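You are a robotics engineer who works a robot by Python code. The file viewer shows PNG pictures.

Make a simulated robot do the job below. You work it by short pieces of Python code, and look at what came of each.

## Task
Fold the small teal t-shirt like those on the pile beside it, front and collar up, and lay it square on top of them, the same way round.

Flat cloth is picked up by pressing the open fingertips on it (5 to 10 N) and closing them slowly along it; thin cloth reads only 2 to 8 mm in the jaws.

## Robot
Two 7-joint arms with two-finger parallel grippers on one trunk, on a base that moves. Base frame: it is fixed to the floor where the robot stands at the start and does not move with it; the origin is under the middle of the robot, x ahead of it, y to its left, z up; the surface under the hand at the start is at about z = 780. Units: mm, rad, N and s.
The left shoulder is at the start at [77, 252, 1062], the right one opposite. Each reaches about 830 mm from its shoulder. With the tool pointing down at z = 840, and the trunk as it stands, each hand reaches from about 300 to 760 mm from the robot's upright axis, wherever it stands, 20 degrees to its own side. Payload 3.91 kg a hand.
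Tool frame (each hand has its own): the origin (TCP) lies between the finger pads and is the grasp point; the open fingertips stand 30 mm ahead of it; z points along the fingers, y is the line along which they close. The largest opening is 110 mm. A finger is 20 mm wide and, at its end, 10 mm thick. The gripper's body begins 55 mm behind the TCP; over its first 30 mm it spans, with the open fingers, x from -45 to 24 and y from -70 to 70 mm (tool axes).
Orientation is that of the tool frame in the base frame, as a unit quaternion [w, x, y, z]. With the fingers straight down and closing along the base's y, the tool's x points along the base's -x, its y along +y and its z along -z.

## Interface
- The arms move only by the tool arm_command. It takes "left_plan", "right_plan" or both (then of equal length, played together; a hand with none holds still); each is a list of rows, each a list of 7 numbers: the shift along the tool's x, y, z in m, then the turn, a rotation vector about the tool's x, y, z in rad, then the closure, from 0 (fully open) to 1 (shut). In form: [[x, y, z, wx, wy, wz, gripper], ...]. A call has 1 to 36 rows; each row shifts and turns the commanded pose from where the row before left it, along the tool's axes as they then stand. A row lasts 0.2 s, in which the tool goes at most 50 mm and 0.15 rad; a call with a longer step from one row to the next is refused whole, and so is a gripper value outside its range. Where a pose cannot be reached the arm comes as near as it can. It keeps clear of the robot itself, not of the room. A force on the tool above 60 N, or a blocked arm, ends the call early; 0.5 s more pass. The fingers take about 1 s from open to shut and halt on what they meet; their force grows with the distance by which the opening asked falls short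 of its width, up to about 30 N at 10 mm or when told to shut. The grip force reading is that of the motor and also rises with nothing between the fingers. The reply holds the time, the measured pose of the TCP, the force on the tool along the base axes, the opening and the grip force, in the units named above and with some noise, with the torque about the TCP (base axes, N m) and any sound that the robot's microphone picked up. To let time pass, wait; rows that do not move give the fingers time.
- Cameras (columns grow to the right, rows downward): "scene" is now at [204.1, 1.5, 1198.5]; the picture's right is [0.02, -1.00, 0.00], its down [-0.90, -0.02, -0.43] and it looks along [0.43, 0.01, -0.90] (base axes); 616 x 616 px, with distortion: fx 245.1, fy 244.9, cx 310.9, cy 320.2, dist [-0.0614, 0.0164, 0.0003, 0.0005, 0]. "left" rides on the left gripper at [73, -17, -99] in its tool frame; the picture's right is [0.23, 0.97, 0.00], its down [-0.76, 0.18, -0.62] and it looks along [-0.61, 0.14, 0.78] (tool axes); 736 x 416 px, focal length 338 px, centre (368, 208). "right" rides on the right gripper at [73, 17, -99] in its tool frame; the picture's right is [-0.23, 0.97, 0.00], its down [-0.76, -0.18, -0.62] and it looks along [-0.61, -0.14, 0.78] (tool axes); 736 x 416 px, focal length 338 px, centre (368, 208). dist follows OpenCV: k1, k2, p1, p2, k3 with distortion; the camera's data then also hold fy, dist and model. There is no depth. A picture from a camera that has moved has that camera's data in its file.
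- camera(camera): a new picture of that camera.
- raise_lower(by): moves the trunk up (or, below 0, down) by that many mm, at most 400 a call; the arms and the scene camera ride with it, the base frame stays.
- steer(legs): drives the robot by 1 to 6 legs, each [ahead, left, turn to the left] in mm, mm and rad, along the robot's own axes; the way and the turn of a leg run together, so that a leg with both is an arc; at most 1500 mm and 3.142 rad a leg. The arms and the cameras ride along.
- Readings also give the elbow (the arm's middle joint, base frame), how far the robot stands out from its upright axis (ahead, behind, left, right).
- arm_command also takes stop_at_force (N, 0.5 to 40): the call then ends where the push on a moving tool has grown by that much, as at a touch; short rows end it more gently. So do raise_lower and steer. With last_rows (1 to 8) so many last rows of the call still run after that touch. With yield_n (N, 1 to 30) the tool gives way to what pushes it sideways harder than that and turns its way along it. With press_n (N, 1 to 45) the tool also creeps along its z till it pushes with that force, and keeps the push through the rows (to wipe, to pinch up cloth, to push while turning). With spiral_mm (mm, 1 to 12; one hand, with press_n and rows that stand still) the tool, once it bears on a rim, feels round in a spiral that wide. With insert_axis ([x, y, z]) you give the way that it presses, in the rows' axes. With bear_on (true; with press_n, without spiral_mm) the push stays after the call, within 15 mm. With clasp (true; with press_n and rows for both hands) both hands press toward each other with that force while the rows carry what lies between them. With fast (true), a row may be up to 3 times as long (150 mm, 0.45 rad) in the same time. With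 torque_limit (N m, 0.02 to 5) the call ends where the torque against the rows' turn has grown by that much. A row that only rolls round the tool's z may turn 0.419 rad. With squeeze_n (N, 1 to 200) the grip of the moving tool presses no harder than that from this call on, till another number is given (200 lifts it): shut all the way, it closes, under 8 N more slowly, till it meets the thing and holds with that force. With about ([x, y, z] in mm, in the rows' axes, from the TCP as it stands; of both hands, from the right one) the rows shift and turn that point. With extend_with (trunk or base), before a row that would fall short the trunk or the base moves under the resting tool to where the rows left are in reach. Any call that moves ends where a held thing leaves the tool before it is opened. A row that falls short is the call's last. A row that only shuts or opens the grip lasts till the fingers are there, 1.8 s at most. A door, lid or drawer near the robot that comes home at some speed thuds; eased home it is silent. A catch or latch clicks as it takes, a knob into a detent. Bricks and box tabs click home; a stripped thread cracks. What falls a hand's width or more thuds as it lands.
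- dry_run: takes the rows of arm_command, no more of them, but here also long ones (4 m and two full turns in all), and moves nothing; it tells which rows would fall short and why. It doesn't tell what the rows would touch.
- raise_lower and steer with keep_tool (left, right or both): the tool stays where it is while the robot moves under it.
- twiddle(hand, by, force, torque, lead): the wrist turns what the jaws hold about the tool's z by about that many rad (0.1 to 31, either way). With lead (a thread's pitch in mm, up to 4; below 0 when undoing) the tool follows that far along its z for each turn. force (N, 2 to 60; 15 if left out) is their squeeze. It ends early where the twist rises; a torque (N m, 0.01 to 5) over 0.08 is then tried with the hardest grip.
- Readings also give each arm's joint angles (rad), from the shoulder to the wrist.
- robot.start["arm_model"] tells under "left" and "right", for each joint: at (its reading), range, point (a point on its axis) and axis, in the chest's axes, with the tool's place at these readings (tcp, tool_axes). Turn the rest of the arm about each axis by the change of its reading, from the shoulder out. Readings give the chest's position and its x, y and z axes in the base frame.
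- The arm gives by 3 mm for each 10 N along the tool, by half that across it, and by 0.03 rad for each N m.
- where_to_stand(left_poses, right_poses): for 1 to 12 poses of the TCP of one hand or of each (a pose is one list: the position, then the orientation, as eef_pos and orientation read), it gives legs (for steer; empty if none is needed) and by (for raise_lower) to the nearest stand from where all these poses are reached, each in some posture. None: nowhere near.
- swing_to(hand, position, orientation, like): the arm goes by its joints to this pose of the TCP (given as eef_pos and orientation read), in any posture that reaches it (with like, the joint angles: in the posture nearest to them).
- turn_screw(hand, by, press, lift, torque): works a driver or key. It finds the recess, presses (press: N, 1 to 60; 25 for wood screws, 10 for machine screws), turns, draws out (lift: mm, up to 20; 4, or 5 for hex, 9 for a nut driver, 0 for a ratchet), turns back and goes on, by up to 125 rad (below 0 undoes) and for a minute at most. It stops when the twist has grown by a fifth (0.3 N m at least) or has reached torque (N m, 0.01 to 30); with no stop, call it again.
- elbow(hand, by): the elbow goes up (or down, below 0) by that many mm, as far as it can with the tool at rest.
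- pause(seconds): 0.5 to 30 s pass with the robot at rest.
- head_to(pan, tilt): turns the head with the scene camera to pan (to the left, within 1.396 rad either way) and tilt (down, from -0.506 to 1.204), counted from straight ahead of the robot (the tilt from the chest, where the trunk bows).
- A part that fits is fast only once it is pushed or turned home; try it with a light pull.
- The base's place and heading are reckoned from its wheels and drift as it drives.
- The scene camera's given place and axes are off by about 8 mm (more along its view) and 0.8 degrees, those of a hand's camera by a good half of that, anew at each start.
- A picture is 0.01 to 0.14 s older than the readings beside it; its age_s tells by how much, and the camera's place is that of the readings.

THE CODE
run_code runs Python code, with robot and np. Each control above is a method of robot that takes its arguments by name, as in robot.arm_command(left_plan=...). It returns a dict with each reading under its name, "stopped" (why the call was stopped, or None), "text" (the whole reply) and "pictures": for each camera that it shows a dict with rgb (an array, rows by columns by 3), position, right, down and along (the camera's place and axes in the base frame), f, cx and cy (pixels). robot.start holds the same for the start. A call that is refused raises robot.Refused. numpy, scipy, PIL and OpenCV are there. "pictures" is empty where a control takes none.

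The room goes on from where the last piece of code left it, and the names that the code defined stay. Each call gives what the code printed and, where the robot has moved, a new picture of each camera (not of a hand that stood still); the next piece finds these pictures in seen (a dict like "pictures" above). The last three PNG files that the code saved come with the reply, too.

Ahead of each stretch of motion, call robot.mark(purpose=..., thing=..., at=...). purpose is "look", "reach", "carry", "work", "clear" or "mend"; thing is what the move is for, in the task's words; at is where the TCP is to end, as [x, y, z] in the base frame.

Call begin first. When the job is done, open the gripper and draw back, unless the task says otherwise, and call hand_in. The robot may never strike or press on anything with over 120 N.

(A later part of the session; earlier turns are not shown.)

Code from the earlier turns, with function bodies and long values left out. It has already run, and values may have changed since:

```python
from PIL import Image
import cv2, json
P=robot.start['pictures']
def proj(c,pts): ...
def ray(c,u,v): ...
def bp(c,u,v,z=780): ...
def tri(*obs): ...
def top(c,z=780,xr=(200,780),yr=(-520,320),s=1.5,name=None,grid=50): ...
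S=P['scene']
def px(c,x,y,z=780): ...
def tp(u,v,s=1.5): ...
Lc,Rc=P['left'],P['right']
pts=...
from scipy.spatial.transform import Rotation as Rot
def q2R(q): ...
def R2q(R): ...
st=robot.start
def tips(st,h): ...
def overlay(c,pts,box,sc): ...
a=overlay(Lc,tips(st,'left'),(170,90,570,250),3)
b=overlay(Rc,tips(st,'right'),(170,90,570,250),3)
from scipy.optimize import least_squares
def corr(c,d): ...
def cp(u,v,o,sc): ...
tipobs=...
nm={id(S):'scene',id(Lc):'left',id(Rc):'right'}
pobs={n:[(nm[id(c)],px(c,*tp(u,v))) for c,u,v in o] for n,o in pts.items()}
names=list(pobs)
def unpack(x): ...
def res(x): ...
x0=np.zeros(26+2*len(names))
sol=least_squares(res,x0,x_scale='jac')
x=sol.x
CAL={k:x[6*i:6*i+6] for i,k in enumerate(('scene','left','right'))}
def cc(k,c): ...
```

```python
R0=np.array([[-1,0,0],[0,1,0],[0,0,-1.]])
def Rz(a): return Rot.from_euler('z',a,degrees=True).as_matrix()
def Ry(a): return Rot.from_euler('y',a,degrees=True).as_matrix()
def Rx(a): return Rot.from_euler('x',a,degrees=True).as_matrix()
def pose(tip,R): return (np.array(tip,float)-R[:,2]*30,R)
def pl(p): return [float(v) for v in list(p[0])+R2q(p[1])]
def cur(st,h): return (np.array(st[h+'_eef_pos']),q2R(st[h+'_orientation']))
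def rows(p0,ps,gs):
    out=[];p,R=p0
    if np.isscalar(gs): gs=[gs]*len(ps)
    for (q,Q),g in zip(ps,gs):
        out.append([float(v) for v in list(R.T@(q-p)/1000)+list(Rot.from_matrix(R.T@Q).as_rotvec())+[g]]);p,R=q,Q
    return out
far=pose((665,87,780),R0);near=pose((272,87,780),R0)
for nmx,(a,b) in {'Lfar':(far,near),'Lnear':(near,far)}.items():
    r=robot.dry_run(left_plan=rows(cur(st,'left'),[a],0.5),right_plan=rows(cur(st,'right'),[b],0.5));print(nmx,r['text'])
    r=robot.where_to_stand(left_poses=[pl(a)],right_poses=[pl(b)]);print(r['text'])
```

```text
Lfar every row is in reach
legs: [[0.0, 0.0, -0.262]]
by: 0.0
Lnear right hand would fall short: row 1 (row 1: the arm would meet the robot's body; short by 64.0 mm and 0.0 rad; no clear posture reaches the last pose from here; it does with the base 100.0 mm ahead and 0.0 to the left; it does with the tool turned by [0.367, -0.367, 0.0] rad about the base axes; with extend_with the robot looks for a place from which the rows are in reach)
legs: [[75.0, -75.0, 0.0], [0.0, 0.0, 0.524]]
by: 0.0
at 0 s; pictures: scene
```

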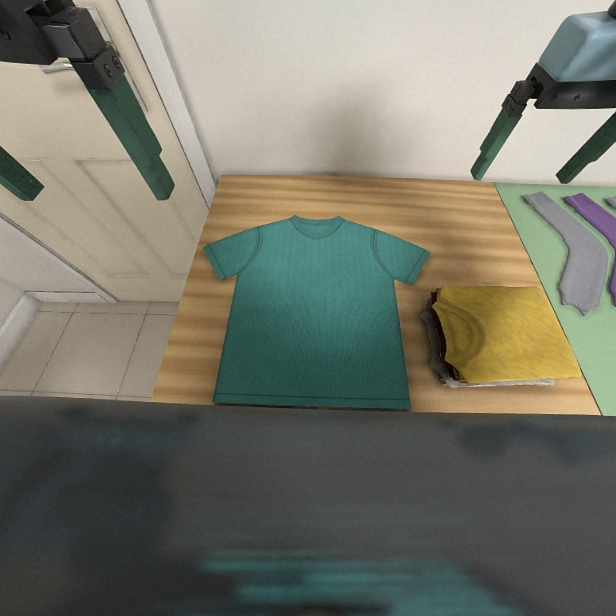

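```python
AM=robot.start['arm_model']
def fk(h,q,stt):
    m=AM[h];Rr=np.eye(3);t=np.zeros(3);J=[]
    for i in range(7):
        p=np.array(m['point'][i]);a=np.array(m['axis'][i]);a=a/np.linalg.norm(a)
        J.append((Rr@p+t,Rr@a))
        Ri=Rot.from_rotvec(a*(q[i]-m['at'][i])).as_matrix()
        t=t+Rr@(p-Ri@p);Rr=Rr@Ri
    C=np.array(stt['chest axes']).T;c=np.array(stt['chest position'])
    return c+C@(Rr@np.array(m['tcp'])+t),C@Rr@np.array(m['tool_axes']).T,[(c+C@p,C@a) for p,a in J]
def ik(h,ps,q0,stt,w=0.3):
    rg=np.array(AM[h]['range']);mid=rg.mean(1);half=(rg[:,1]-rg[:,0])/2
    def f(q):
        p,R,_=fk(h,q,stt)
        return np.r_[(p-ps[0]),Rot.from_matrix(R@ps[1].T).as_rotvec()*300,(q-q0)*1.0,w*3*((q-mid)/half)**5]
    s=least_squares(f,np.clip(q0,rg[:,0]+1e-3,rg[:,1]-1e-3),bounds=(rg[:,0],rg[:,1]))
    return s.x,np.linalg.norm(s.fun[:6])
def follow(h,pp,stt,q=None,show=True):
    q=np.array(stt[h+'_joint angles']) if q is None else q
    for i,p in enumerate(pp):
        q,e=ik(h,p,q,stt)
        if show: print(h[0],i,p[0].round(0),q.round(2),round(e,1),fk(h,q,stt)[2][3][0].round(0))
    return q
print(fk('left',st['left_joint angles'],st)[:2])
def pair(M,psi,th,half,yawL=0,yawR=0):
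    # grip line through M, left hand toward the collar; th: tool leans so that it points to the body side
    d=Rz(psi)@np.array([1,0,0.]);B=Rz(psi)@Rx(-th)
    return pose(np.array(M)+d*half,B@Rz(yawL)@R0),pose(np.array(M)-d*half,B@Rz(yawR)@R0)
key=[((468,87,830),0,0),((468,87,780),0,0),((475,87,860),10,5),((490,80,950),30,15),((500,70,1040),55,30),((510,55,1130),80,42),((510,45,1130),90,45),((600,45,1050),90,45),((690,45,965),90,45),((600,45,930),90,45),((500,45,795),90,45)]
PP=[pair(M,a,b,196) for M,a,b in key]
print(PP[-1][0][1].round(2))
follow('left',[p[0] for p in PP],st);follow('right',[p[1] for p in PP],st)
r=robot.dry_run(left_plan=rows(cur(st,'left'),[p[0] for p in PP],.6),right_plan=rows(cur(st,'right'),[p[1] for p in PP],.6));print(r['text'])
```

```text
(array([ 388.849,  186.787, 1105.792]), array([[-1.   , -0.003,  0.003],
       [-0.003,  1.   , -0.007],
       [-0.003, -0.007, -1.   ]]))
[[-0.   -0.71  0.71]
 [-1.    0.   -0.  ]
 [ 0.   -0.71 -0.71]]
l 0 [664.  87. 860.] [ 2.12  0.12 -1.59  0.83  1.58 -1.55  0.71] 0.0 [ 411.  263. 1058.]
l 1 [664.  87. 810.] [ 2.05  0.11 -1.63  0.8   1.56 -1.47  0.69] 0.0 [ 410.  259. 1032.]
l 2 [668. 124. 890.] [ 2.16  0.26 -1.57  0.93  1.65 -1.53  0.85] 0.0 [ 406.  308. 1072.]
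l 3 [656. 185. 979.] [ 2.27  0.52 -1.49  1.19  1.72 -1.51  1.2 ] 0.0 [ 377.  393. 1106.]
l 4 [ 600.  239. 1066.] [ 2.36  0.87 -1.38  1.65  1.64 -1.41  1.78] 0.0 [ 308.  486. 1121.]
l 5 [ 524.  252. 1152.] [ 2.51  0.98 -1.27  2.    1.47 -1.56  2.43] 0.0 [ 268.  512. 1147.]
l 6 [ 489.  241. 1151.] [ 2.55  0.96 -1.26  2.16  1.4  -1.69  2.72] 0.0 [ 269.  508. 1156.]
l 7 [ 579.  241. 1071.] [ 2.32  0.91 -1.35  2.01  1.14 -1.49  2.65] 0.0 [ 299.  497. 1112.]
l 8 [669. 241. 986.] [ 2.13  0.79 -1.39  1.73  0.96 -1.28  2.55] 0.0 [ 332.  468. 1066.]
l 9 [579. 241. 951.] [ 1.98  0.95 -1.31  2.11  0.85 -1.4   2.73] 0.0 [ 293.  506. 1037.]
l 10 [479. 241. 816.] [ 1.46  1.06 -1.26  2.4   0.39 -1.39  2.91] 0.0 [230. 528. 952.]
r 0 [272.  87. 860.] [ 2.02 -0.09 -1.54  2.02 -1.66  1.66 -1.03] 0.0 [ 403. -191. 1025.]
r 1 [272.  87. 810.] [ 2.   -0.09 -1.68  2.   -1.73  1.54 -1.04] 0.0 [ 402. -193. 1014.]
r 2 [282.  56. 890.] [ 2.22 -0.04 -1.57  2.06 -1.47  1.61 -1.22] 0.0 [ 407. -209. 1090.]
r 3 [316. -11. 979.] [ 2.49  0.12 -1.51  2.11 -1.24  1.74 -1.68] 0.0 [ 389. -261. 1180.]
r 4 [ 375.  -82. 1066.] [ 2.73  0.33 -1.52  2.15 -1.32  1.86 -2.33] 0.0 [ 345. -332. 1245.]
r 5 [ 456. -135. 1152.] [ 2.89  0.59 -1.59  2.13 -1.57  1.68 -3.  ] 16.3 [ 291. -412. 1263.]
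r 6 [ 489. -151. 1151.] [ 2.97  0.64 -1.77  2.23 -1.73  1.45 -3.  ] 55.9 [ 272. -428. 1268.]
r 7 [ 579. -151. 1071.] [ 2.97  0.52 -2.19  2.05 -1.93  1.05 -3.  ] 41.5 [ 292. -397. 1273.]
r 8 [ 669. -151.  986.] [ 2.92  0.24 -2.57  1.74 -1.9   0.6  -3.  ] 17.6 [ 325. -317. 1276.]
r 9 [ 579. -151.  951.] [ 2.83  0.49 -2.33  2.06 -2.1   0.94 -2.93] 0.0 [ 324. -390. 1240.]
r 10 [ 479. -151.  816.] [ 2.42  0.53 -2.31  2.34 -2.61  1.29 -2.57] 0.0 [ 368. -402. 1128.]
right hand would fall short: row 5, 6, 7, 8, 9, 10 (row 5: the arm would meet the robot's body; short by 124.0 mm and 0.506 rad; another posture of the arm reaches the last pose; with extend_with the robot looks for a place from which the rows are in reach)
at 0 s; pictures: scene
```

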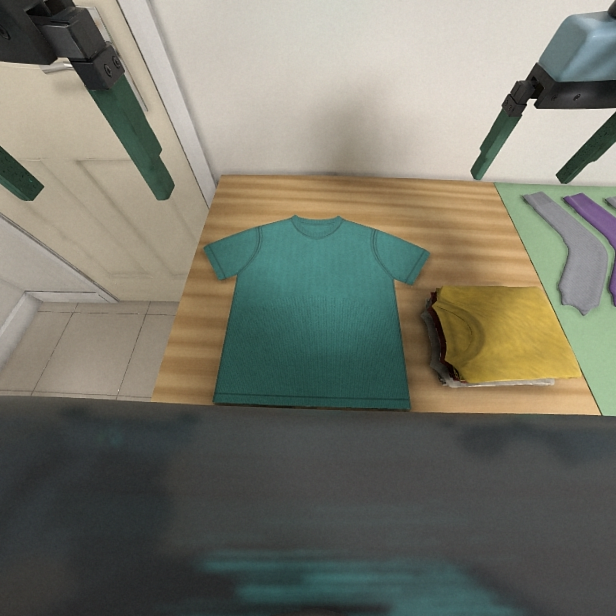

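```python
def interp(a,b,n):
    rv=Rot.from_matrix(a[1].T@b[1]).as_rotvec()
    return [(a[0]+(b[0]-a[0])*t,a[1]@Rot.from_rotvec(rv*t).as_matrix()) for t in np.linspace(0,1,n+1)[1:]]
key=[((468,86,830),0,0),((468,86,780),0,0),((475,86,860),10,5),((485,80,950),30,15),((485,70,1040),55,28),((470,55,1110),80,35),((460,50,1120),90,35),((570,50,1030),90,35),((690,50,920),90,35),((580,50,900),90,35),((495,50,792),90,35)]
for yl in (0,-180):
    PP=[pair(M,a,b,196,yl,-180) for M,a,b in key]
    midL=((cur(st,'left')[0]+PP[0][0][0])/2,Rz(yl/2)@R0);midR=((cur(st,'right')[0]+PP[0][1][0])/2,Rz(-90)@R0)
    LL=[midL]+[p[0] for p in PP];RR=[midR]+[p[1] for p in PP]
    qL=follow('left',LL,st);qR=follow('right',RR,st,show=yl==0)
    r=robot.dry_run(left_plan=rows(cur(st,'left'),LL,.6),right_plan=rows(cur(st,'right'),RR,.6));print(yl,r['text'])
for uv in [(37,302),(0,365),(120,302),(178,302)]: print(bp(cc('scene',S),*uv,0).round(0))
```

```text
l 0 [526. 136. 983.] [ 2.32  0.54 -1.49  1.66  1.75 -1.73  1.13] 0.0 [ 372.  398. 1120.]
l 1 [664.  86. 860.] [ 2.14  0.12 -1.63  0.83  1.61 -1.53  0.71] 0.0 [ 411.  262. 1061.]
l 2 [664.  86. 810.] [ 2.06  0.11 -1.65  0.8   1.58 -1.45  0.69] 0.0 [ 410.  258. 1035.]
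l 3 [668. 123. 890.] [ 2.17  0.26 -1.6   0.93  1.67 -1.52  0.85] 0.0 [ 406.  307. 1075.]
l 4 [651. 185. 979.] [ 2.28  0.54 -1.52  1.22  1.74 -1.49  1.22] 0.0 [ 374.  397. 1109.]
l 5 [ 586.  239. 1066.] [ 2.39  0.88 -1.41  1.69  1.67 -1.43  1.81] 0.0 [ 303.  489. 1127.]
l 6 [ 487.  251. 1135.] [ 2.56  1.01 -1.3   2.07  1.59 -1.63  2.48] 0.0 [ 258.  518. 1153.]
l 7 [ 443.  246. 1145.] [ 2.64  0.99 -1.29  2.18  1.64 -1.76  2.76] 0.0 [ 254.  514. 1170.]
l 8 [ 553.  246. 1055.] [ 2.4   0.93 -1.43  2.    1.33 -1.54  2.64] 0.0 [ 291.  501. 1125.]
l 9 [673. 246. 945.] [ 2.17  0.75 -1.51  1.6   1.13 -1.26  2.48] 0.0 [ 340.  457. 1073.]
l 10 [563. 246. 925.] [ 2.08  0.96 -1.45  2.08  1.03 -1.39  2.71] 0.0 [ 292.  508. 1054.]
l 11 [478. 246. 817.] [ 1.69  1.07 -1.41  2.34  0.67 -1.38  2.89] 0.0 [247. 529. 986.]
r 0 [403. -93. 946.] [ 2.25  0.54 -1.46  2.1  -1.39  1.67  0.01] 0.0 [ 375. -398. 1101.]
r 1 [272.  86. 860.] [ 2.16 -0.09 -1.62  2.02 -1.57  1.51  2.12] 0.0 [ 405. -192. 1069.]
r 2 [272.  86. 810.] [ 2.09 -0.1  -1.74  2.01 -1.68  1.44  2.12] 0.0 [ 405. -189. 1042.]
r 3 [282.  55. 890.] [ 2.27 -0.04 -1.61  2.06 -1.44  1.55  1.92] 0.0 [ 405. -209. 1107.]
r 4 [311. -11. 979.] [ 2.51  0.11 -1.52  2.12 -1.23  1.72  1.47] 0.0 [ 387. -260. 1187.]
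r 5 [ 361.  -82. 1066.] [ 2.73  0.34 -1.49  2.18 -1.27  1.85  0.84] 0.0 [ 343. -335. 1246.]
r 6 [ 419. -135. 1135.] [ 2.75  0.61 -1.4   2.16 -1.47  1.81  0.13] 0.0 [ 310. -419. 1233.]
r 7 [ 443. -146. 1145.] [ 2.69  0.69 -1.35  2.12 -1.51  1.75 -0.14] 0.0 [ 307. -441. 1213.]
r 8 [ 553. -146. 1055.] [ 2.48  0.66 -1.52  1.95 -1.81  1.54 -0.28] 0.0 [ 341. -432. 1158.]
r 9 [ 673. -146.  945.] [ 2.26  0.52 -1.64  1.55 -2.    1.26 -0.46] 0.0 [ 378. -392. 1098.]
r 10 [ 563. -146.  925.] [ 2.26  0.68 -1.66  2.02 -2.09  1.39 -0.16] 0.0 [ 353. -437. 1094.]
r 11 [ 478. -146.  817.] [ 2.06  0.71 -1.81  2.28 -2.42  1.44  0.12] 0.0 [ 347. -447. 1034.]
0 right hand would fall short: row 6, 7, 8, 9 (row 6: the arm would meet the robot's body; short by 50.0 mm and 0.192 rad; another posture of the arm reaches the last pose; with extend_with the robot looks for a place from which the rows are in reach)
l 0 [526. 136. 983.] [ 2.29  0.54 -1.46  1.66  1.72 -1.75 -0.43] 0.0 [ 373.  398. 1113.]
l 1 [664.  86. 860.] [ 2.12  0.12 -1.6   0.83  1.58 -1.54 -2.43] 0.0 [ 411.  263. 1058.]
l 2 [664.  86. 810.] [ 2.05  0.11 -1.63  0.8   1.56 -1.47 -2.45] 0.0 [ 410.  258. 1033.]
l 3 [668. 123. 890.] [ 2.16  0.26 -1.57  0.93  1.65 -1.53 -2.29] 0.0 [ 406.  308. 1072.]
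l 4 [651. 185. 979.] [ 2.27  0.54 -1.49  1.22  1.72 -1.5  -1.92] 0.0 [ 375.  397. 1106.]
l 5 [ 586.  239. 1066.] [ 2.38  0.88 -1.38  1.69  1.66 -1.44 -1.33] 0.0 [ 304.  489. 1124.]
l 6 [ 487.  251. 1135.] [ 2.55  1.01 -1.29  2.07  1.59 -1.64 -0.66] 0.0 [ 259.  518. 1151.]
l 7 [ 443.  246. 1145.] [ 2.63  0.99 -1.28  2.18  1.63 -1.77 -0.38] 0.0 [ 255.  514. 1169.]
l 8 [ 553.  246. 1055.] [ 2.41  0.93 -1.44  2.01  1.33 -1.53 -0.5 ] 0.0 [ 291.  501. 1127.]
l 9 [673. 246. 945.] [ 2.19  0.75 -1.54  1.6   1.14 -1.24 -0.65] 0.0 [ 340.  457. 1078.]
l 10 [563. 246. 925.] [ 2.16  0.96 -1.55  2.08  1.05 -1.34 -0.4 ] 0.0 [ 291.  508. 1069.]
l 11 [478. 246. 817.] [ 1.92  1.07 -1.66  2.34  0.69 -1.31 -0.16] 0.0 [ 257.  530. 1020.]
-180 right hand would fall short: row 6, 7, 8, 9 (row 6: the arm would meet the robot's body; short by 50.0 mm and 0.192 rad; another posture of the arm reaches the last pose; with extend_with the robot looks for a place from which the rows are in reach)
[ 860. 1664.    0.]
[ 475. 1655.    0.]
[ 874. 1141.    0.]
[884. 787.   0.]
at 0 s; pictures: scene
```

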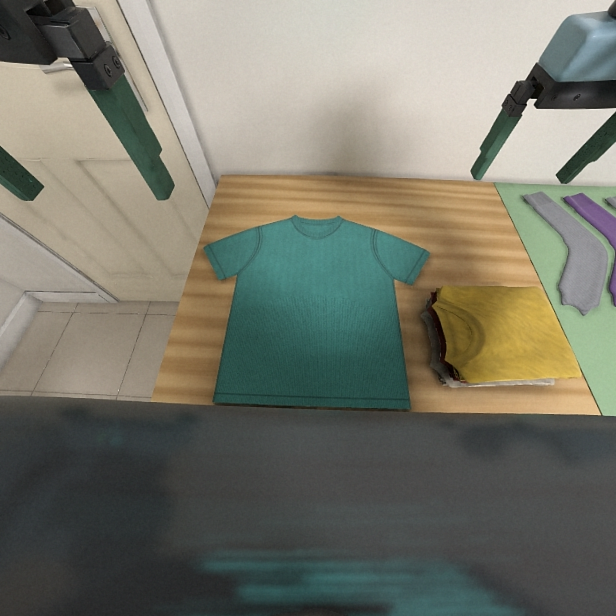

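```python
def dry(LL,RR,s=None):
    s=s or st
    r=robot.dry_run(left_plan=rows(cur(s,'left'),LL,.6),right_plan=rows(cur(s,'right'),RR,.6));return r['text']
def test1(key,yl=-180):
    PP=[pair(M,a,b,196,yl,-180) for M,a,b in key]
    midL=((cur(st,'left')[0]+PP[0][0][0])/2,Rz(yl/2)@R0);midR=((cur(st,'right')[0]+PP[0][1][0])/2,Rz(-90)@R0)
    return dry([midL]+[p[0] for p in PP],[midR]+[p[1] for p in PP])
for tt,xx in((15,480),(20,490),(25,500),(10,470)):
    key=[((468,86,830),0,0),((468,86,780),0,0),((478,86,860),12,3),((495,80,940),35,8),((505,70,1020),62,tt*.7),((500,55,1090),83,tt),((xx,50,1120),90,tt),((570,50,1030),90,tt+5),((690,50,920),90,30),((580,50,900),90,35),((495,50,792),90,35)]
    print(tt,xx,test1(key))
def tob(p,b):
    Rb=Rz(b[2]);return (Rb.T@(p[0]-np.array([b[0],b[1],0])),Rb.T@p[1])
def inline(y,z,th,xc=385,half=72,out=0):
    B=Rx(th)   # th>0: tool points toward +y
    return pose((xc+half,y,z),B@Ry(out)@Rz(-180)@R0),pose((xc-half,y,z),B@Ry(-out)@R0)
print(inline(0,0,30,out=10)[0][1][:,2],inline(0,0,30,out=10)[1][1][:,2])
seq=[inline(-205,1060,0),inline(-320,960,15),inline(-420,850,30)]
for b in [(-80,-400,0),(-80,-300,0),(0,-300,0),(0,-150,-25),(0,0,-40),(0,-250,-20),(-80,-500,0),(-80,-400,20)]:
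    F=[tob(s[0],b) for s in seq];N=[tob(s[1],b) for s in seq]
    m=lambda h,p:[((cur(st,h)[0]+p[0])/2,Rz(-90+b[2]*0)@R0)]
    mN=lambda h,p:[((cur(st,h)[0]+p[0])/2,R0)]
    print(b,'(b)',dry(m('left',F[0])+F,mN('right',N[0])+N)[:230])
    print(b,'(a)',dry(mN('left',N[0])+N,m('right',F[0])+F)[:230])
```

```text
15 480 right hand would fall short: row 7, 8 (row 7: the arm would meet the robot's body; short by 62.0 mm and 0.227 rad; another posture of the arm reaches the last pose; with extend_with the robot looks for a place from which the rows are in reach)
20 490 right hand would fall short: row 7, 8, 9 (row 7: the arm would meet the robot's body; short by 80.0 mm and 0.314 rad; another posture of the arm reaches the last pose; with extend_with the robot looks for a place from which the rows are in reach)
25 500 right hand would fall short: row 7, 8, 9 (row 7: the arm would meet the robot's body; short by 85.0 mm and 0.332 rad; another posture of the arm reaches the last pose; with extend_with the robot looks for a place from which the rows are in reach)
10 470 every row is in reach
[-0.174  0.492 -0.853] [ 0.174  0.492 -0.853]
(-80, -400, 0) (b) right hand would fall short: row 2, 3 (row 2: the arm would meet the robot's body; short by 67.0 mm and 0.0 rad; another posture of the arm reaches the last pose; with extend_with the robot looks for a place from which the rows ar
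(-80, -400, 0) (a) right hand would fall short: row 2, 3 (row 2: the arm would meet the robot's body; short by 110.0 mm and 0.733 rad; another posture of the arm reaches the last pose; with extend_with the robot looks for a place from which the rows
(-80, -300, 0) (b) left hand would fall short: row 4 (row 4: the arm would meet the robot's body; short by 117.0 mm and 0.209 rad; no clear posture reaches the last pose from here; it does with the base 0.0 mm ahead and -100.0 to the left; it does w
(-80, -300, 0) (a) left hand would fall short: row 1, 2, 3, 4 (row 1: the arm would meet the robot's body; short by 21.0 mm and 0.0 rad; no clear posture reaches the last pose from here; it does with the base 0.0 mm ahead and -100.0 to the left; it 
(0, -300, 0) (b) left hand would fall short: row 3, 4 (row 3: the arm would meet the other arm; short by 66.0 mm and 0.105 rad; no clear posture reaches the last pose from here; it does with the base 0.0 mm ahead and -100.0 to the left; it does wi
(0, -300, 0) (a) left hand would fall short: row 1, 2, 3, 4 (row 1: the arm would meet the robot's body; short by 48.0 mm and 0.0 rad; no clear posture reaches the last pose from here; it does with the base -71.0 mm ahead and -71.0 to the left; it
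(0, -150, -25) (b) left hand would fall short: row 4 (row 4: the arm would meet the robot's body; short by 39.0 mm and 0.07 rad; no clear posture reaches the last pose from here; it does with the base 100.0 mm ahead and 0.0 to the left; it does with
(0, -150, -25) (a) left hand would fall short: row 1, 2, 3, 4 (row 1: the arm would meet the robot's body; short by 54.0 mm and 0.0 rad; no clear posture reaches the last pose from here; it does with the base -71.0 mm ahead and -71.0 to the left; it
(0, 0, -40) (b) left hand would fall short: row 4 (row 4: the arm would meet the robot's body; short by 95.0 mm and 0.175 rad; no clear posture reaches the last pose from here; it does with the base 200.0 mm ahead and 0.0 to the left; with extend
(0, 0, -40) (a) left hand would fall short: row 1, 2, 3, 4 (row 1: the arm would meet the robot's body; short by 54.0 mm and 0.0 rad; no clear posture reaches the last pose from here; it does with the base 71.0 mm ahead and -71.0 to the left; it 
(0, -250, -20) (b) right hand would fall short: row 2, 3, 4 (row 2: the arm would meet the robot's body; short by 211.0 mm and 0.297 rad; another posture of the arm reaches the last pose; with extend_with the robot looks for a place from which the r
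(0, -250, -20) (a) left hand would fall short: row 1, 2, 4 (row 1: the arm would meet the robot's body; short by 45.0 mm and 0.0 rad; another posture of the arm reaches the last pose; with extend_with the robot looks for a place from which the rows 
(-80, -500, 0) (b) right hand would fall short: row 2, 3 (row 2: the arm would meet the robot's body; short by 172.0 mm and 0.0 rad; another posture of the arm reaches the last pose; with extend_with the robot looks for a place from which the rows a
(-80, -500, 0) (a) right hand would fall short: row 2, 3, 4 (row 2: the arm would meet the robot's body; short by 209.0 mm and 1.152 rad; another posture of the arm reaches the last pose; with extend_with the robot looks for a place from which the r
(-80, -400, 20) (b) left hand would fall short: row 2, 4 (row 2: the arm would meet the other arm; short by 7.0 mm and 0.105 rad; no clear posture reaches the last pose from here; it does with the base 0.0 mm ahead and -200.0 to the left; with extend
(-80, -400, 20) (a) left hand would fall short: row 4 (row 4: the arm would meet the robot's body; short by 116.0 mm and 0.209 rad; no clear posture reaches the last pose from here; it does with the base 0.0 mm ahead and -100.0 to the left; it does w
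at 0 s; pictures: scene
```

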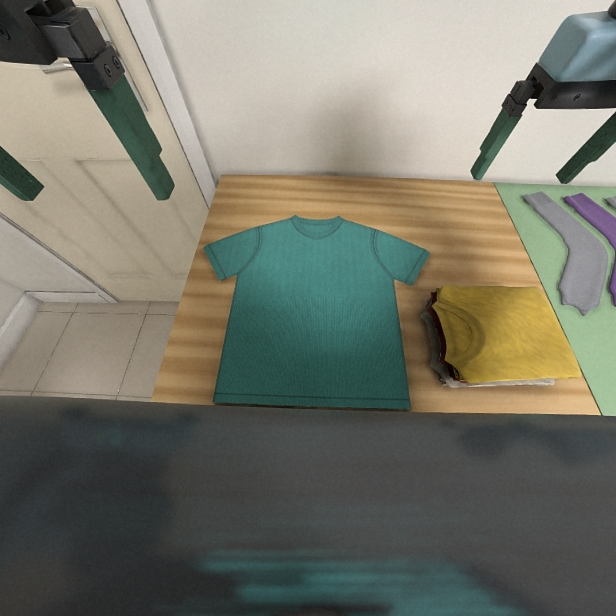

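```python
import time
for th in (0,15,30):
  for out in (0,10):
    pick=[inline(30,780,0,xc=562,out=out),inline(30,1050,0,xc=562,out=out)]
    plc=[inline(-215,1050,0,out=out),inline(-320,950,th/2,out=out),inline(-420,850,th,out=out)]
    for nmx,sq in (('all',pick+plc),('place',plc)):
        F=[pl(s[0]) for s in sq];N=[pl(s[1]) for s in sq]
        t=time.time()
        print(th,out,nmx,'(b)',robot.where_to_stand(left_poses=F,right_poses=N)['text'].replace('\n',' '),'| (a)',robot.where_to_stand(left_poses=N,right_poses=F)['text'].replace('\n',' '),round(time.time()-t))
```

```text
0 0 all (b) legs: None by: None | (a) legs: None by: None 0
0 0 place (b) legs: [[0.0, -300.0, 0.0]] by: 100.0 | (a) legs: [[0.0, -300.0, 0.0]] by: 100.0 1
0 10 all (b) legs: None by: None | (a) legs: None by: None 0
0 10 place (b) legs: [[0.0, -150.0, 0.0], [0.0, 0.0, -0.524]] by: 100.0 | (a) legs: [[0.0, -300.0, 0.0]] by: 100.0 1
15 0 all (b) legs: None by: None | (a) legs: None by: None 0
15 0 place (b) legs: [[0.0, -225.0, 0.0], [0.0, 0.0, -0.262]] by: 100.0 | (a) legs: [[0.0, -300.0, 0.0]] by: 100.0 1
15 10 all (b) legs: None by: None | (a) legs: None by: None 0
15 10 place (b) legs: None by: None | (a) legs: [[0.0, -300.0, 0.0]] by: 100.0 1
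30 0 all (b) legs: None by: None | (a) legs: None by: None 0
30 0 place (b) legs: None by: None | (a) legs: [[75.0, -450.0, 0.0], [0.0, 0.0, 0.262]] by: 100.0 1
30 10 all (b) legs: None by: None | (a) legs: None by: None 0
30 10 place (b) legs: None by: None | (a) legs: [[0.0, -450.0, 0.0], [0.0, 0.0, 0.262]] by: 100.0 1
at 0 s; pictures: scene
```

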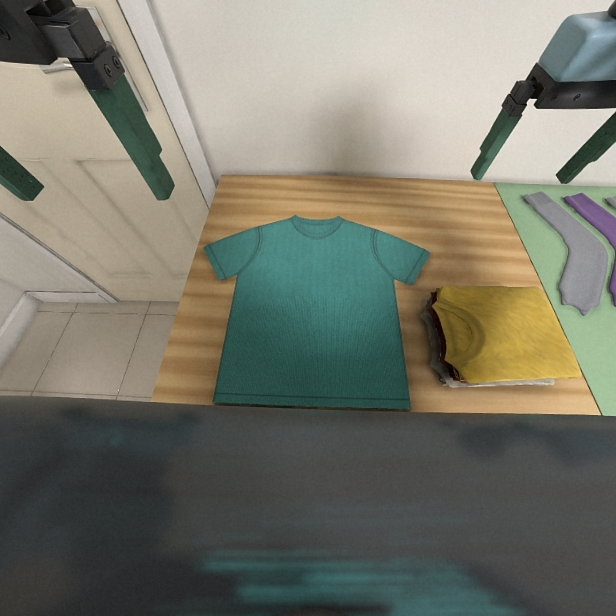

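```python
def ease(n,k=0.18):
    t=(np.arange(n)+.5)/n;v=np.minimum(1,np.minimum(t,1-t)/k);s=np.cumsum(v);return s/s[-1]
def G(w): return float(1-w/110)
def show(r):
    global st
    st=r
    print('stopped',r['stopped'],'t',r['time_s'])
    for h in('left','right'):
        p,R=cur(r,h);print(h,'tip',(p+30*R[:,2]).round(1),'z',R[:,2].round(2),'x',R[:,0].round(2),'F',r[h+'_ft_force'],'w',r[h+'_width'],'g',r[h+'_grip_force'],'q',r[h+'_joint angles'])
def chk(rw):
    a=np.array(rw);return round(np.linalg.norm(a[:,:3],axis=1).max()*1000,1),round(np.linalg.norm(a[:,3:6],axis=1).max(),3)
def appr(h,tip,n):
    p0,Q=cur(st,h);p1=pose(tip,R0)[0];out=[]
    for s in ease(n):
        sxy=1-(1-s)**1.25
        p=p0+(p1-p0)*np.array([sxy,sxy,s])
        Qs=interp((p0,Q),(p0,R0),1)[0][1] if s>0.1 else Q
        out.append((p,Rz(-180*s)@Qs))
    return out
n=27
LL=appr('left',(665,86,815),n);RR=appr('right',(270,86,815),n)
gs=[G(110-60*min(1,s*1.3)) for s in ease(n)]
lp=rows(cur(st,'left'),LL,gs);rp=rows(cur(st,'right'),RR,gs);print(chk(lp),chk(rp))
d=robot.dry_run(left_plan=lp,right_plan=rp)['text'];print(d)
if d.startswith('every'):
    robot.mark(purpose='reach',thing='small teal t-shirt, shoulder and hem on its left fold line',at=[665,86,845])
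    r=robot.arm_command(left_plan=lp,right_plan=rp);show(r);print(r['text'])
```

```text
(np.float64(19.8), np.float64(0.142)) (np.float64(25.6), np.float64(0.142))
every row is in reach
stopped None t 5.8
left tip [664.4  85.4 814.3] z [ 0.  0. -1.] x [1. 0. 0.] F [-0.6, 0.7, -1.2] w 50.0 g 0.0 q [2.08, 0.113, -1.56, 0.813, 1.529, -1.539, -2.442]
right tip [269.6  86.2 816.9] z [-0.  0. -1.] x [ 1.  0. -0.] F [0.8, 0.4, -0.2] w 50.4 g 0.0 q [2.361, -0.129, -1.789, 2.026, -1.468, 1.25, 2.114]
time_s: 5.8
left_eef_pos: [664.4, 85.3, 844.3]
left_orientation: [-0.001, 1.0, 0.0, 0.0]
left_ft_force: [-0.6, 0.7, -1.2]
left_moment: [-0.17, 0.02, 0.02]
left_width: 50.0
left_grip_force: 0.0
left_joint angles: [2.08, 0.113, -1.56, 0.813, 1.529, -1.539, -2.442]
left_elbow: [410.0, 259.9, 1045.9]
right_eef_pos: [269.7, 86.1, 846.9]
right_orientation: [-0.001, 1.0, 0.0, -0.002]
right_ft_force: [0.8, 0.4, -0.2]
right_moment: [-0.1, 0.11, -0.01]
right_width: 50.4
right_grip_force: 0.0
right_joint angles: [2.361, -0.129, -1.789, 2.026, -1.468, 1.25, 2.114]
right_elbow: [396.1, -180.2, 1129.9]
left joints allow a turn about the tool's z of: [0.524, -5.411]
right joints allow a turn about the tool's z of: [0.873, -5.061]
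trunk travel left (down, up): [-325.0, 189.0]
robot x, y, heading: [-1.0, -2.9, 0.002]
stands out: [760.0, 310.0, 330.0, 310.0]
chest position: [59.8, 0.2, 1073.4]
chest axes: [[0.8461, 0.0, -0.533], [0.0, 1.0, -0.0001], [0.533, 0.0001, 0.8461]]
head pan, tilt: [0.023, 1.131]
at 6 s; pictures: scene, right, left
```

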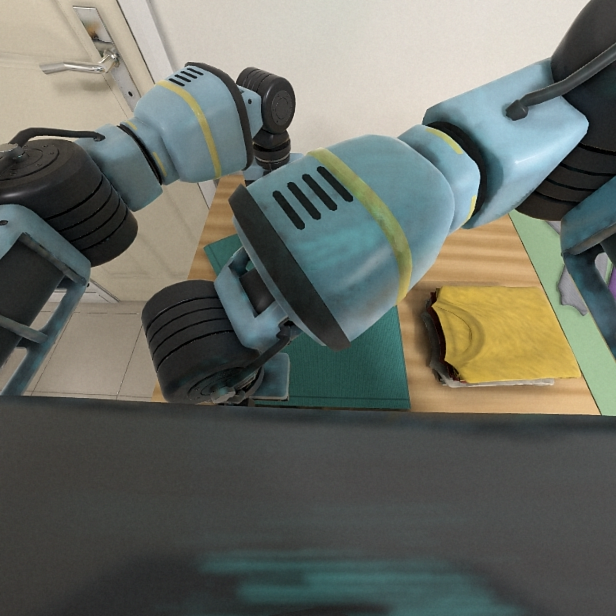

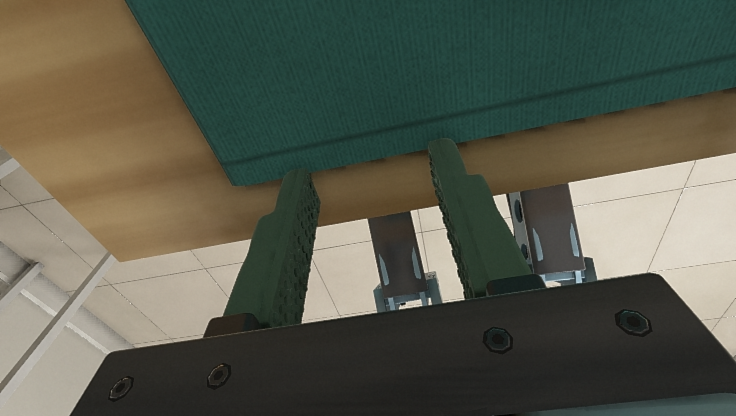

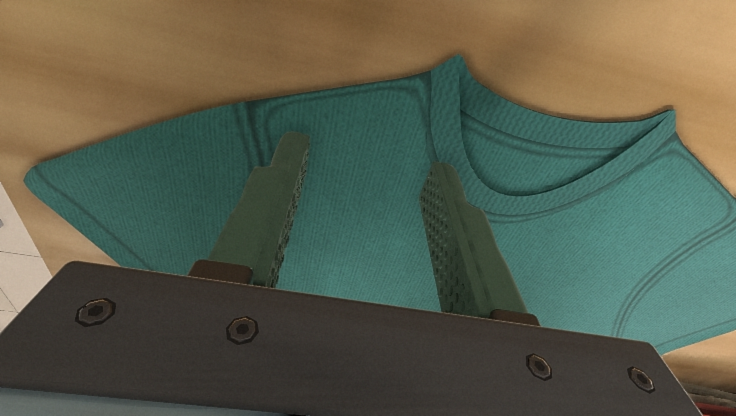

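```python
def cs(k): return cc(k,seen[k])
a=top(cs('right'),z=782,xr=(150,350),yr=(-100,300),s=3);b=top(cs('left'),z=782,xr=(550,750),yr=(-100,300),s=3)
Image.fromarray(np.vstack([b,a])).save('a.png')
for uv in [(232,185),(500,132),(730,88),(120,262),(700,160)]: print(uv,bp(cs('right'),*uv,781).round(1))
for uv in [(457,55),(671,108),(25,175),(360,83)]: print(uv,bp(cs('left'),*uv,782).round(1))
print(bp(cs('right'),405,300,300),bp(cs('right'),405,300,100))
```

```text
(232, 185) [256.2 171.5 781. ]
(500, 132) [254.9  21.7 781. ]
(730, 88) [253.1 -84.9 781. ]
(120, 262) [214.3 277.9 781. ]
(700, 160) [212.  -86.2 781. ]
(457, 55) [708.2  58.9 782. ]
(671, 108) [709.2 -49.6 782. ]
(25, 175) [598.  263.3 782. ]
(360, 83) [687.   97.2 782. ]
[-557.775  156.331  300.   ] [-841.057  182.939  100.   ]
at 6 s; pictures: a.png
```

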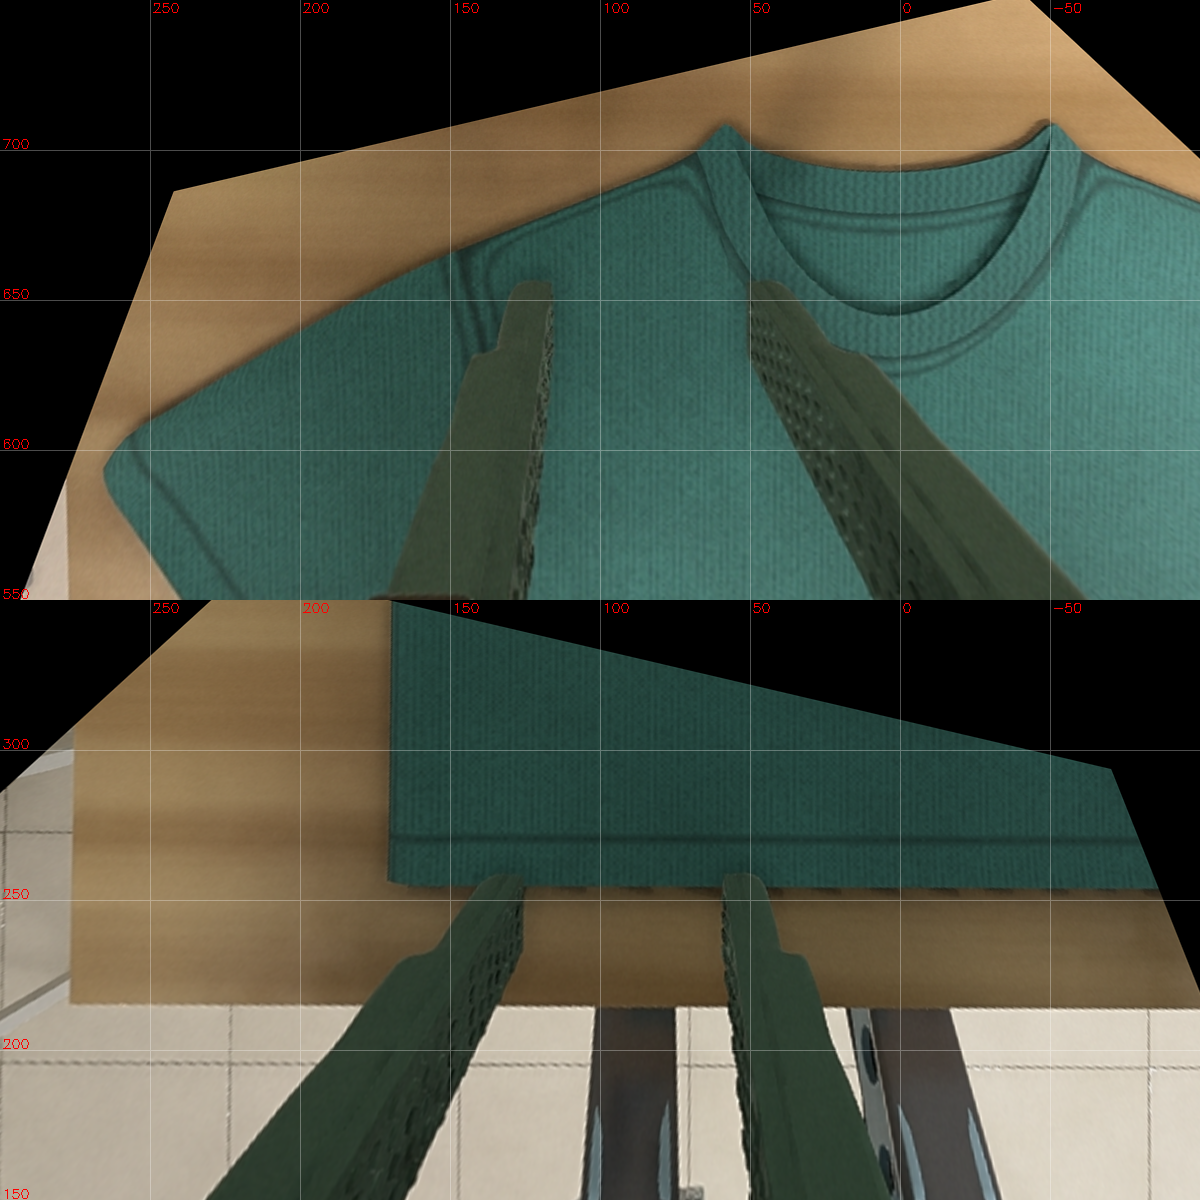

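```python
RF=Rz(-180)@R0
def line(h,tip,R,n): 
    a=cur(st,h);b=pose(tip,R);rv=Rot.from_matrix(a[1].T@b[1]).as_rotvec()
    return [(a[0]+(b[0]-a[0])*t,a[1]@Rot.from_rotvec(rv*t).as_matrix()) for t in ease(n,.3)]
def go(LL,RR,gl,gr=None,**kw):
    gr=gl if gr is None else gr
    a={}
    if LL is not None:a['left_plan']=rows(cur(st,'left'),LL,gl)
    if RR is not None:a['right_plan']=rows(cur(st,'right'),RR,gr)
    r=robot.arm_command(**a,**kw);show(r);return r
robot.mark(purpose='reach',thing='small teal t-shirt, shoulder and hem on its left fold line',at=[670,89,810])
go(line('left',(670,89,788),RF,4),line('right',(268,89,788),RF,4),G(50))
z=[[0,0,0,0,0,0,G(50)]]*7
r=robot.arm_command(left_plan=z,right_plan=z,press_n=7);show(r);print(r['text'][-400:])
```

```text
stopped None t 6.9
left tip [669.5  89.1 787.8] z [-0.  0. -1.] x [ 1.  0. -0.] F [-0.9, 0.7, -1.2] w 50.0 g 0.0 q [2.039, 0.093, -1.564, 0.75, 1.506, -1.503, -2.482]
right tip [268.1  89.1 787.4] z [ 0.01  0.   -1.  ] x [1.   0.   0.01] F [0.6, 0.8, -0.1] w 50.4 g 0.0 q [2.316, -0.161, -1.852, 2.009, -1.538, 1.216, 2.138]
stopped None t 8.5
left tip [669.8  88.8 784.6] z [ 0. -0. -1.] x [1. 0. 0.] F [-1.3, 2.1, 5.8] w 50.0 g 0.0 q [2.03, 0.091, -1.56, 0.745, 1.501, -1.494, -2.485]
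right tip [267.8  89.1 780.2] z [ 0.  0. -1.] x [1. 0. 0.] F [0.1, -0.5, 9.1] w 50.4 g 0.1 q [2.302, -0.166, -1.869, 2.002, -1.553, 1.208, 2.138]
 allow a turn about the tool's z of: [0.524, -5.411]
right joints allow a turn about the tool's z of: [0.698, -5.061]
trunk travel left (down, up): [-325.0, 189.0]
robot x, y, heading: [-1.0, -2.9, 0.002]
stands out: [770.0, 310.0, 320.0, 320.0]
chest position: [58.8, -0.0, 1073.7]
chest axes: [[0.8466, 0.0001, -0.5322], [0.0, 1.0, 0.0001], [0.5322, -0.0001, 0.8466]]
head pan, tilt: [0.023, 1.131]
at 9 s; pictures: scene, right, left
```

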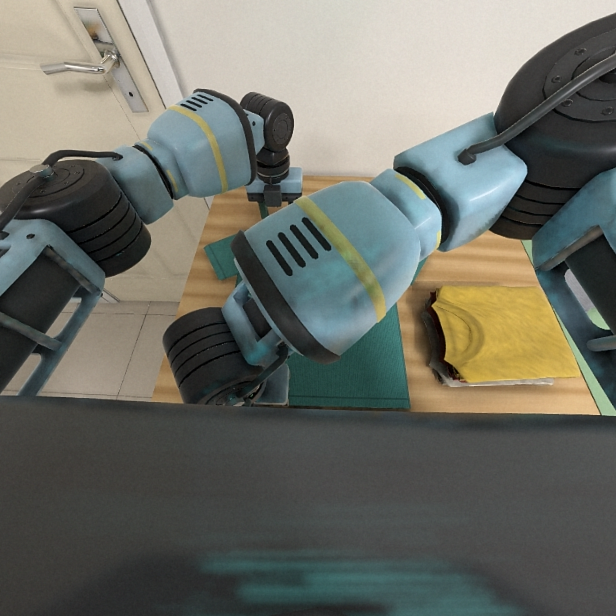

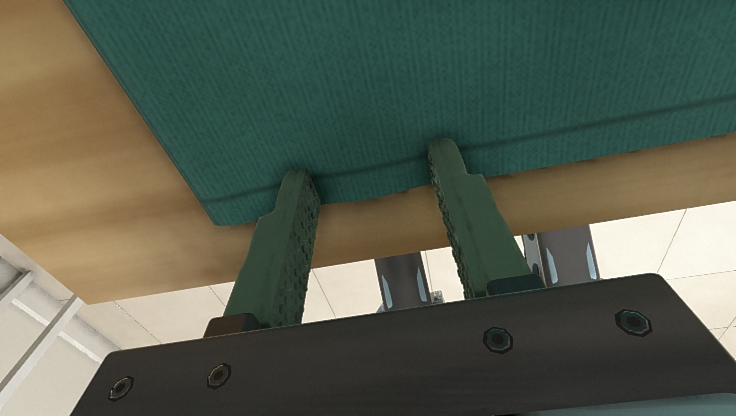

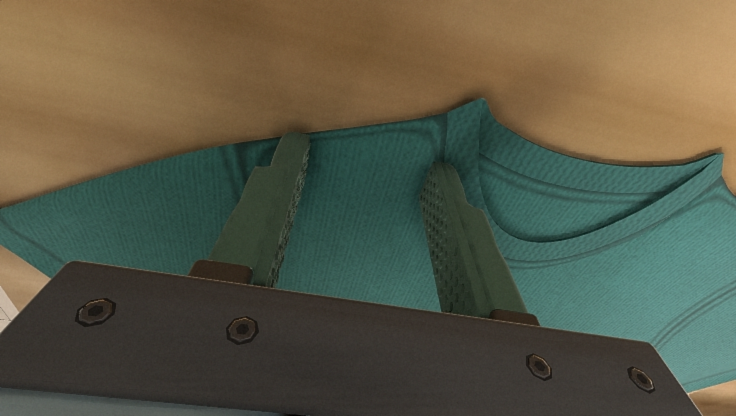

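```python
print(st['time_s'],st['left_width'],st['right_width'])
robot.mark(purpose='reach',thing='small teal t-shirt, pinch at shoulder and hem',at=[670,89,812])
z=[[0,0,0,0,0,0,G(w)] for w in np.linspace(50,0,12)[1:]]+[[0,0,0,0,0,0,1.0]]*2
r=robot.arm_command(left_plan=z,right_plan=z,press_n=7);show(r)
```

```text
8.5 50.0 50.4
stopped None t 22.9
left tip [670.5  87.7 784.4] z [ 0.   -0.01 -1.  ] x [ 1.   -0.01  0.  ] F [-1.5, 0.3, 7.0] w 5.9 g 4.6 q [2.026, 0.091, -1.553, 0.744, 1.499, -1.491, -2.494]
right tip [267.8  88.9 780.4] z [ 0.01 -0.01 -1.  ] x [ 1.   -0.    0.01] F [2.3, -0.3, 7.1] w 4.9 g 9.3 q [2.304, -0.169, -1.868, 2.002, -1.553, 1.215, 2.145]
at 23 s; pictures: scene, right, left
```

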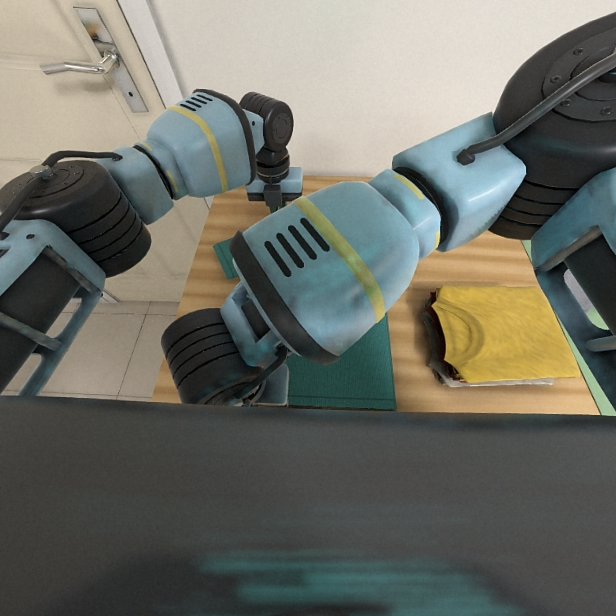

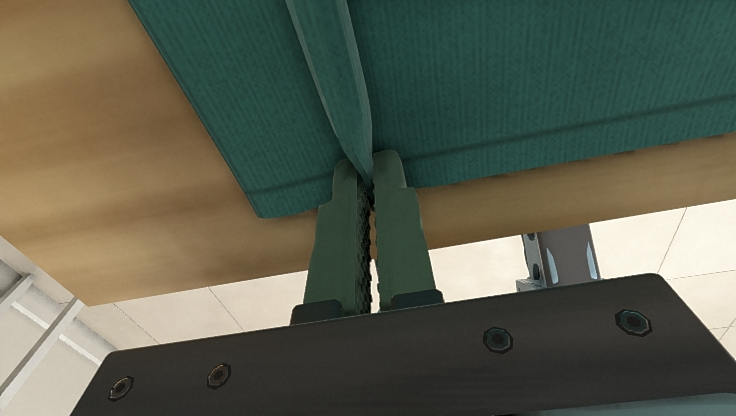

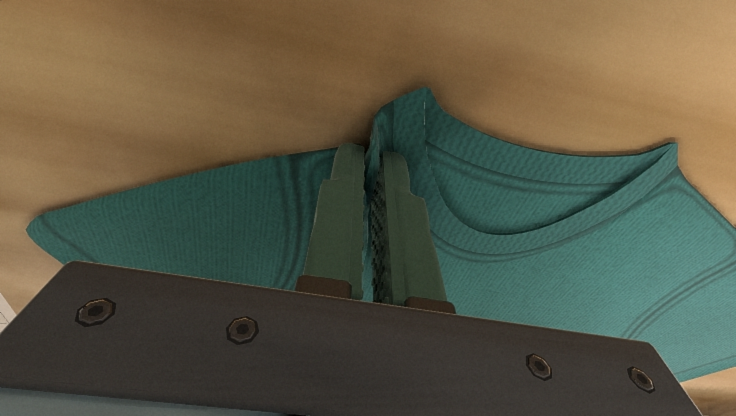

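```python
from scipy.interpolate import PchipInterpolator
a=Image.fromarray(seen['right']['rgb']).crop((230,90,480,260)).resize((1000,680),Image.BICUBIC)
b=Image.fromarray(seen['left']['rgb']).crop((270,70,520,240)).resize((1000,680),Image.BICUBIC)
Image.fromarray(np.clip(np.vstack([a,b])*1.6,0,255).astype(np.uint8)).save('a.png')
DZ={'left':2.0,'right':-2.0}
def spline(keys,n,k=.15,w=None):
    K=np.array(keys,float);w=np.ones(K.shape[1]) if w is None else np.array(w)
    d=np.r_[0,np.cumsum(np.linalg.norm(np.diff(K,axis=0)*w,axis=1))];f=PchipInterpolator(d/d[-1],K)
    return f(ease(n,k))
def pairs(A):
    PP=[pair(a[:3],a[3],a[4],a[5],-180,-180) for a in A]
    return [(p[0][0]+[0,0,DZ['left']],p[0][1]) for p in PP],[(p[1][0]+[0,0,DZ['right']],p[1][1]) for p in PP]
W=[1,1,1,3,2,0]
liftk=[(469,88.3,782.4,0,0,201.4),(470,88,830,1,0,203),(480,86,890,14,2,203),(497,78,960,40,5,203),(508,66,1035,68,8,203),(503,52,1100,86,10,203),(485,45,1125,90,10,203)]
layk=[(485,45,1125,90,10,203),(530,45,1075,90,13,203),(600,45,1005,90,20,203),(690,45,920,90,28,203)]
backk=[(690,45,920,90,28,203),(640,45,922,90,30,203),(570,45,890,90,33,203),(525,45,840,90,35,203),(510,45,795,90,35,203)]
A=np.vstack([spline(liftk,18,w=W),spline(layk,8,w=W),spline(backk,8,w=W)])
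LL,RR=pairs(A);print(dry(LL,RR))
```

```text
every row is in reach
at 23 s; pictures: scene, a.png
```

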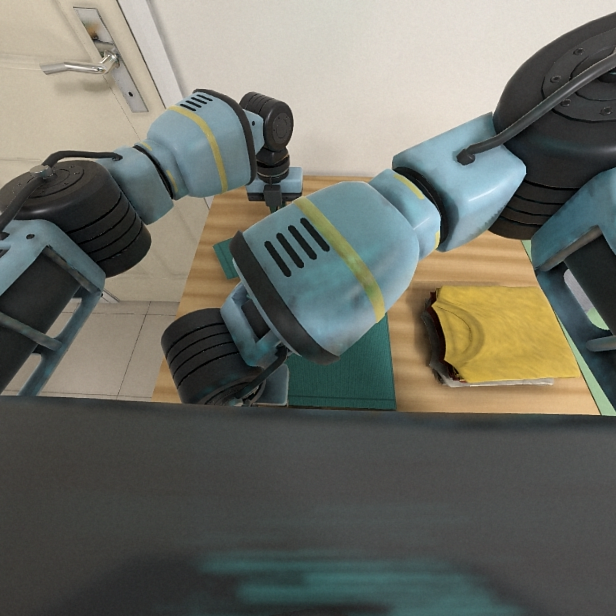

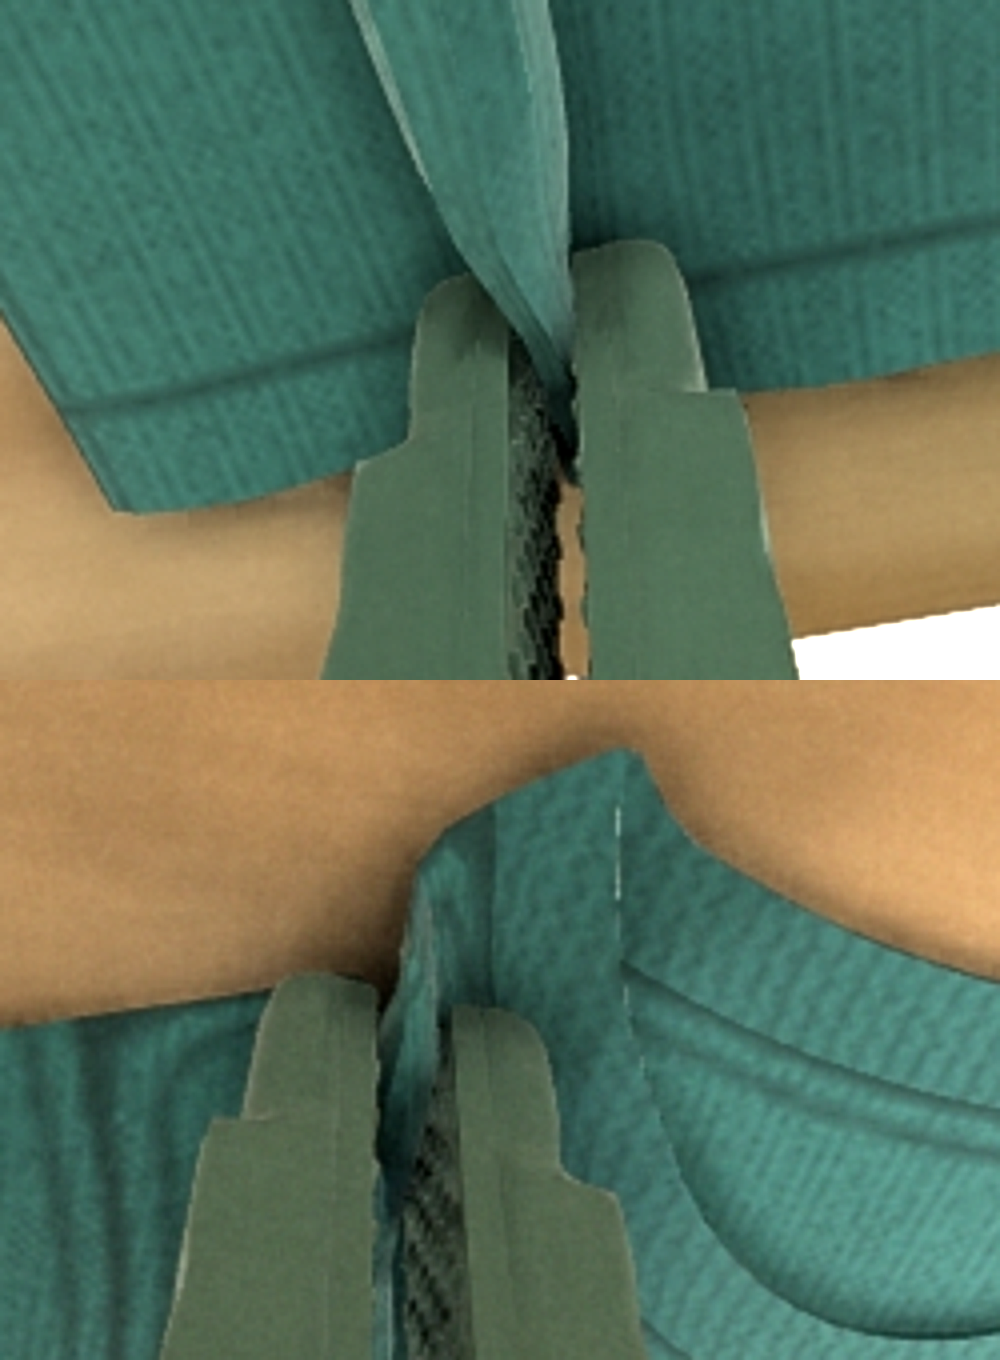

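```python
A=spline(liftk[:3],9,k=.3,w=W);LL,RR=pairs(A)
robot.mark(purpose='work',thing='small teal t-shirt, lift by the left fold line',at=[485,248,1157])
r=go(LL,RR,1.0)
```

```text
stopped None t 25.2
left tip [676.7 135.1 886.9] z [ 0.   -0.03 -1.  ] x [ 0.97  0.25 -0.01] F [-1.5, 0.3, -1.5] w 3.5 g 29.9 q [2.159, 0.209, -1.45, 0.82, 1.527, -1.662, -2.278]
right tip [284.5  36.2 885.3] z [ 0.   -0.03 -1.  ] x [ 0.97  0.24 -0.01] F [1.2, 0.9, -0.8] w 4.5 g 9.4 q [2.436, 0.052, -1.641, 2.133, -1.328, 1.395, 1.799]
at 25 s; pictures: scene, right, left
```

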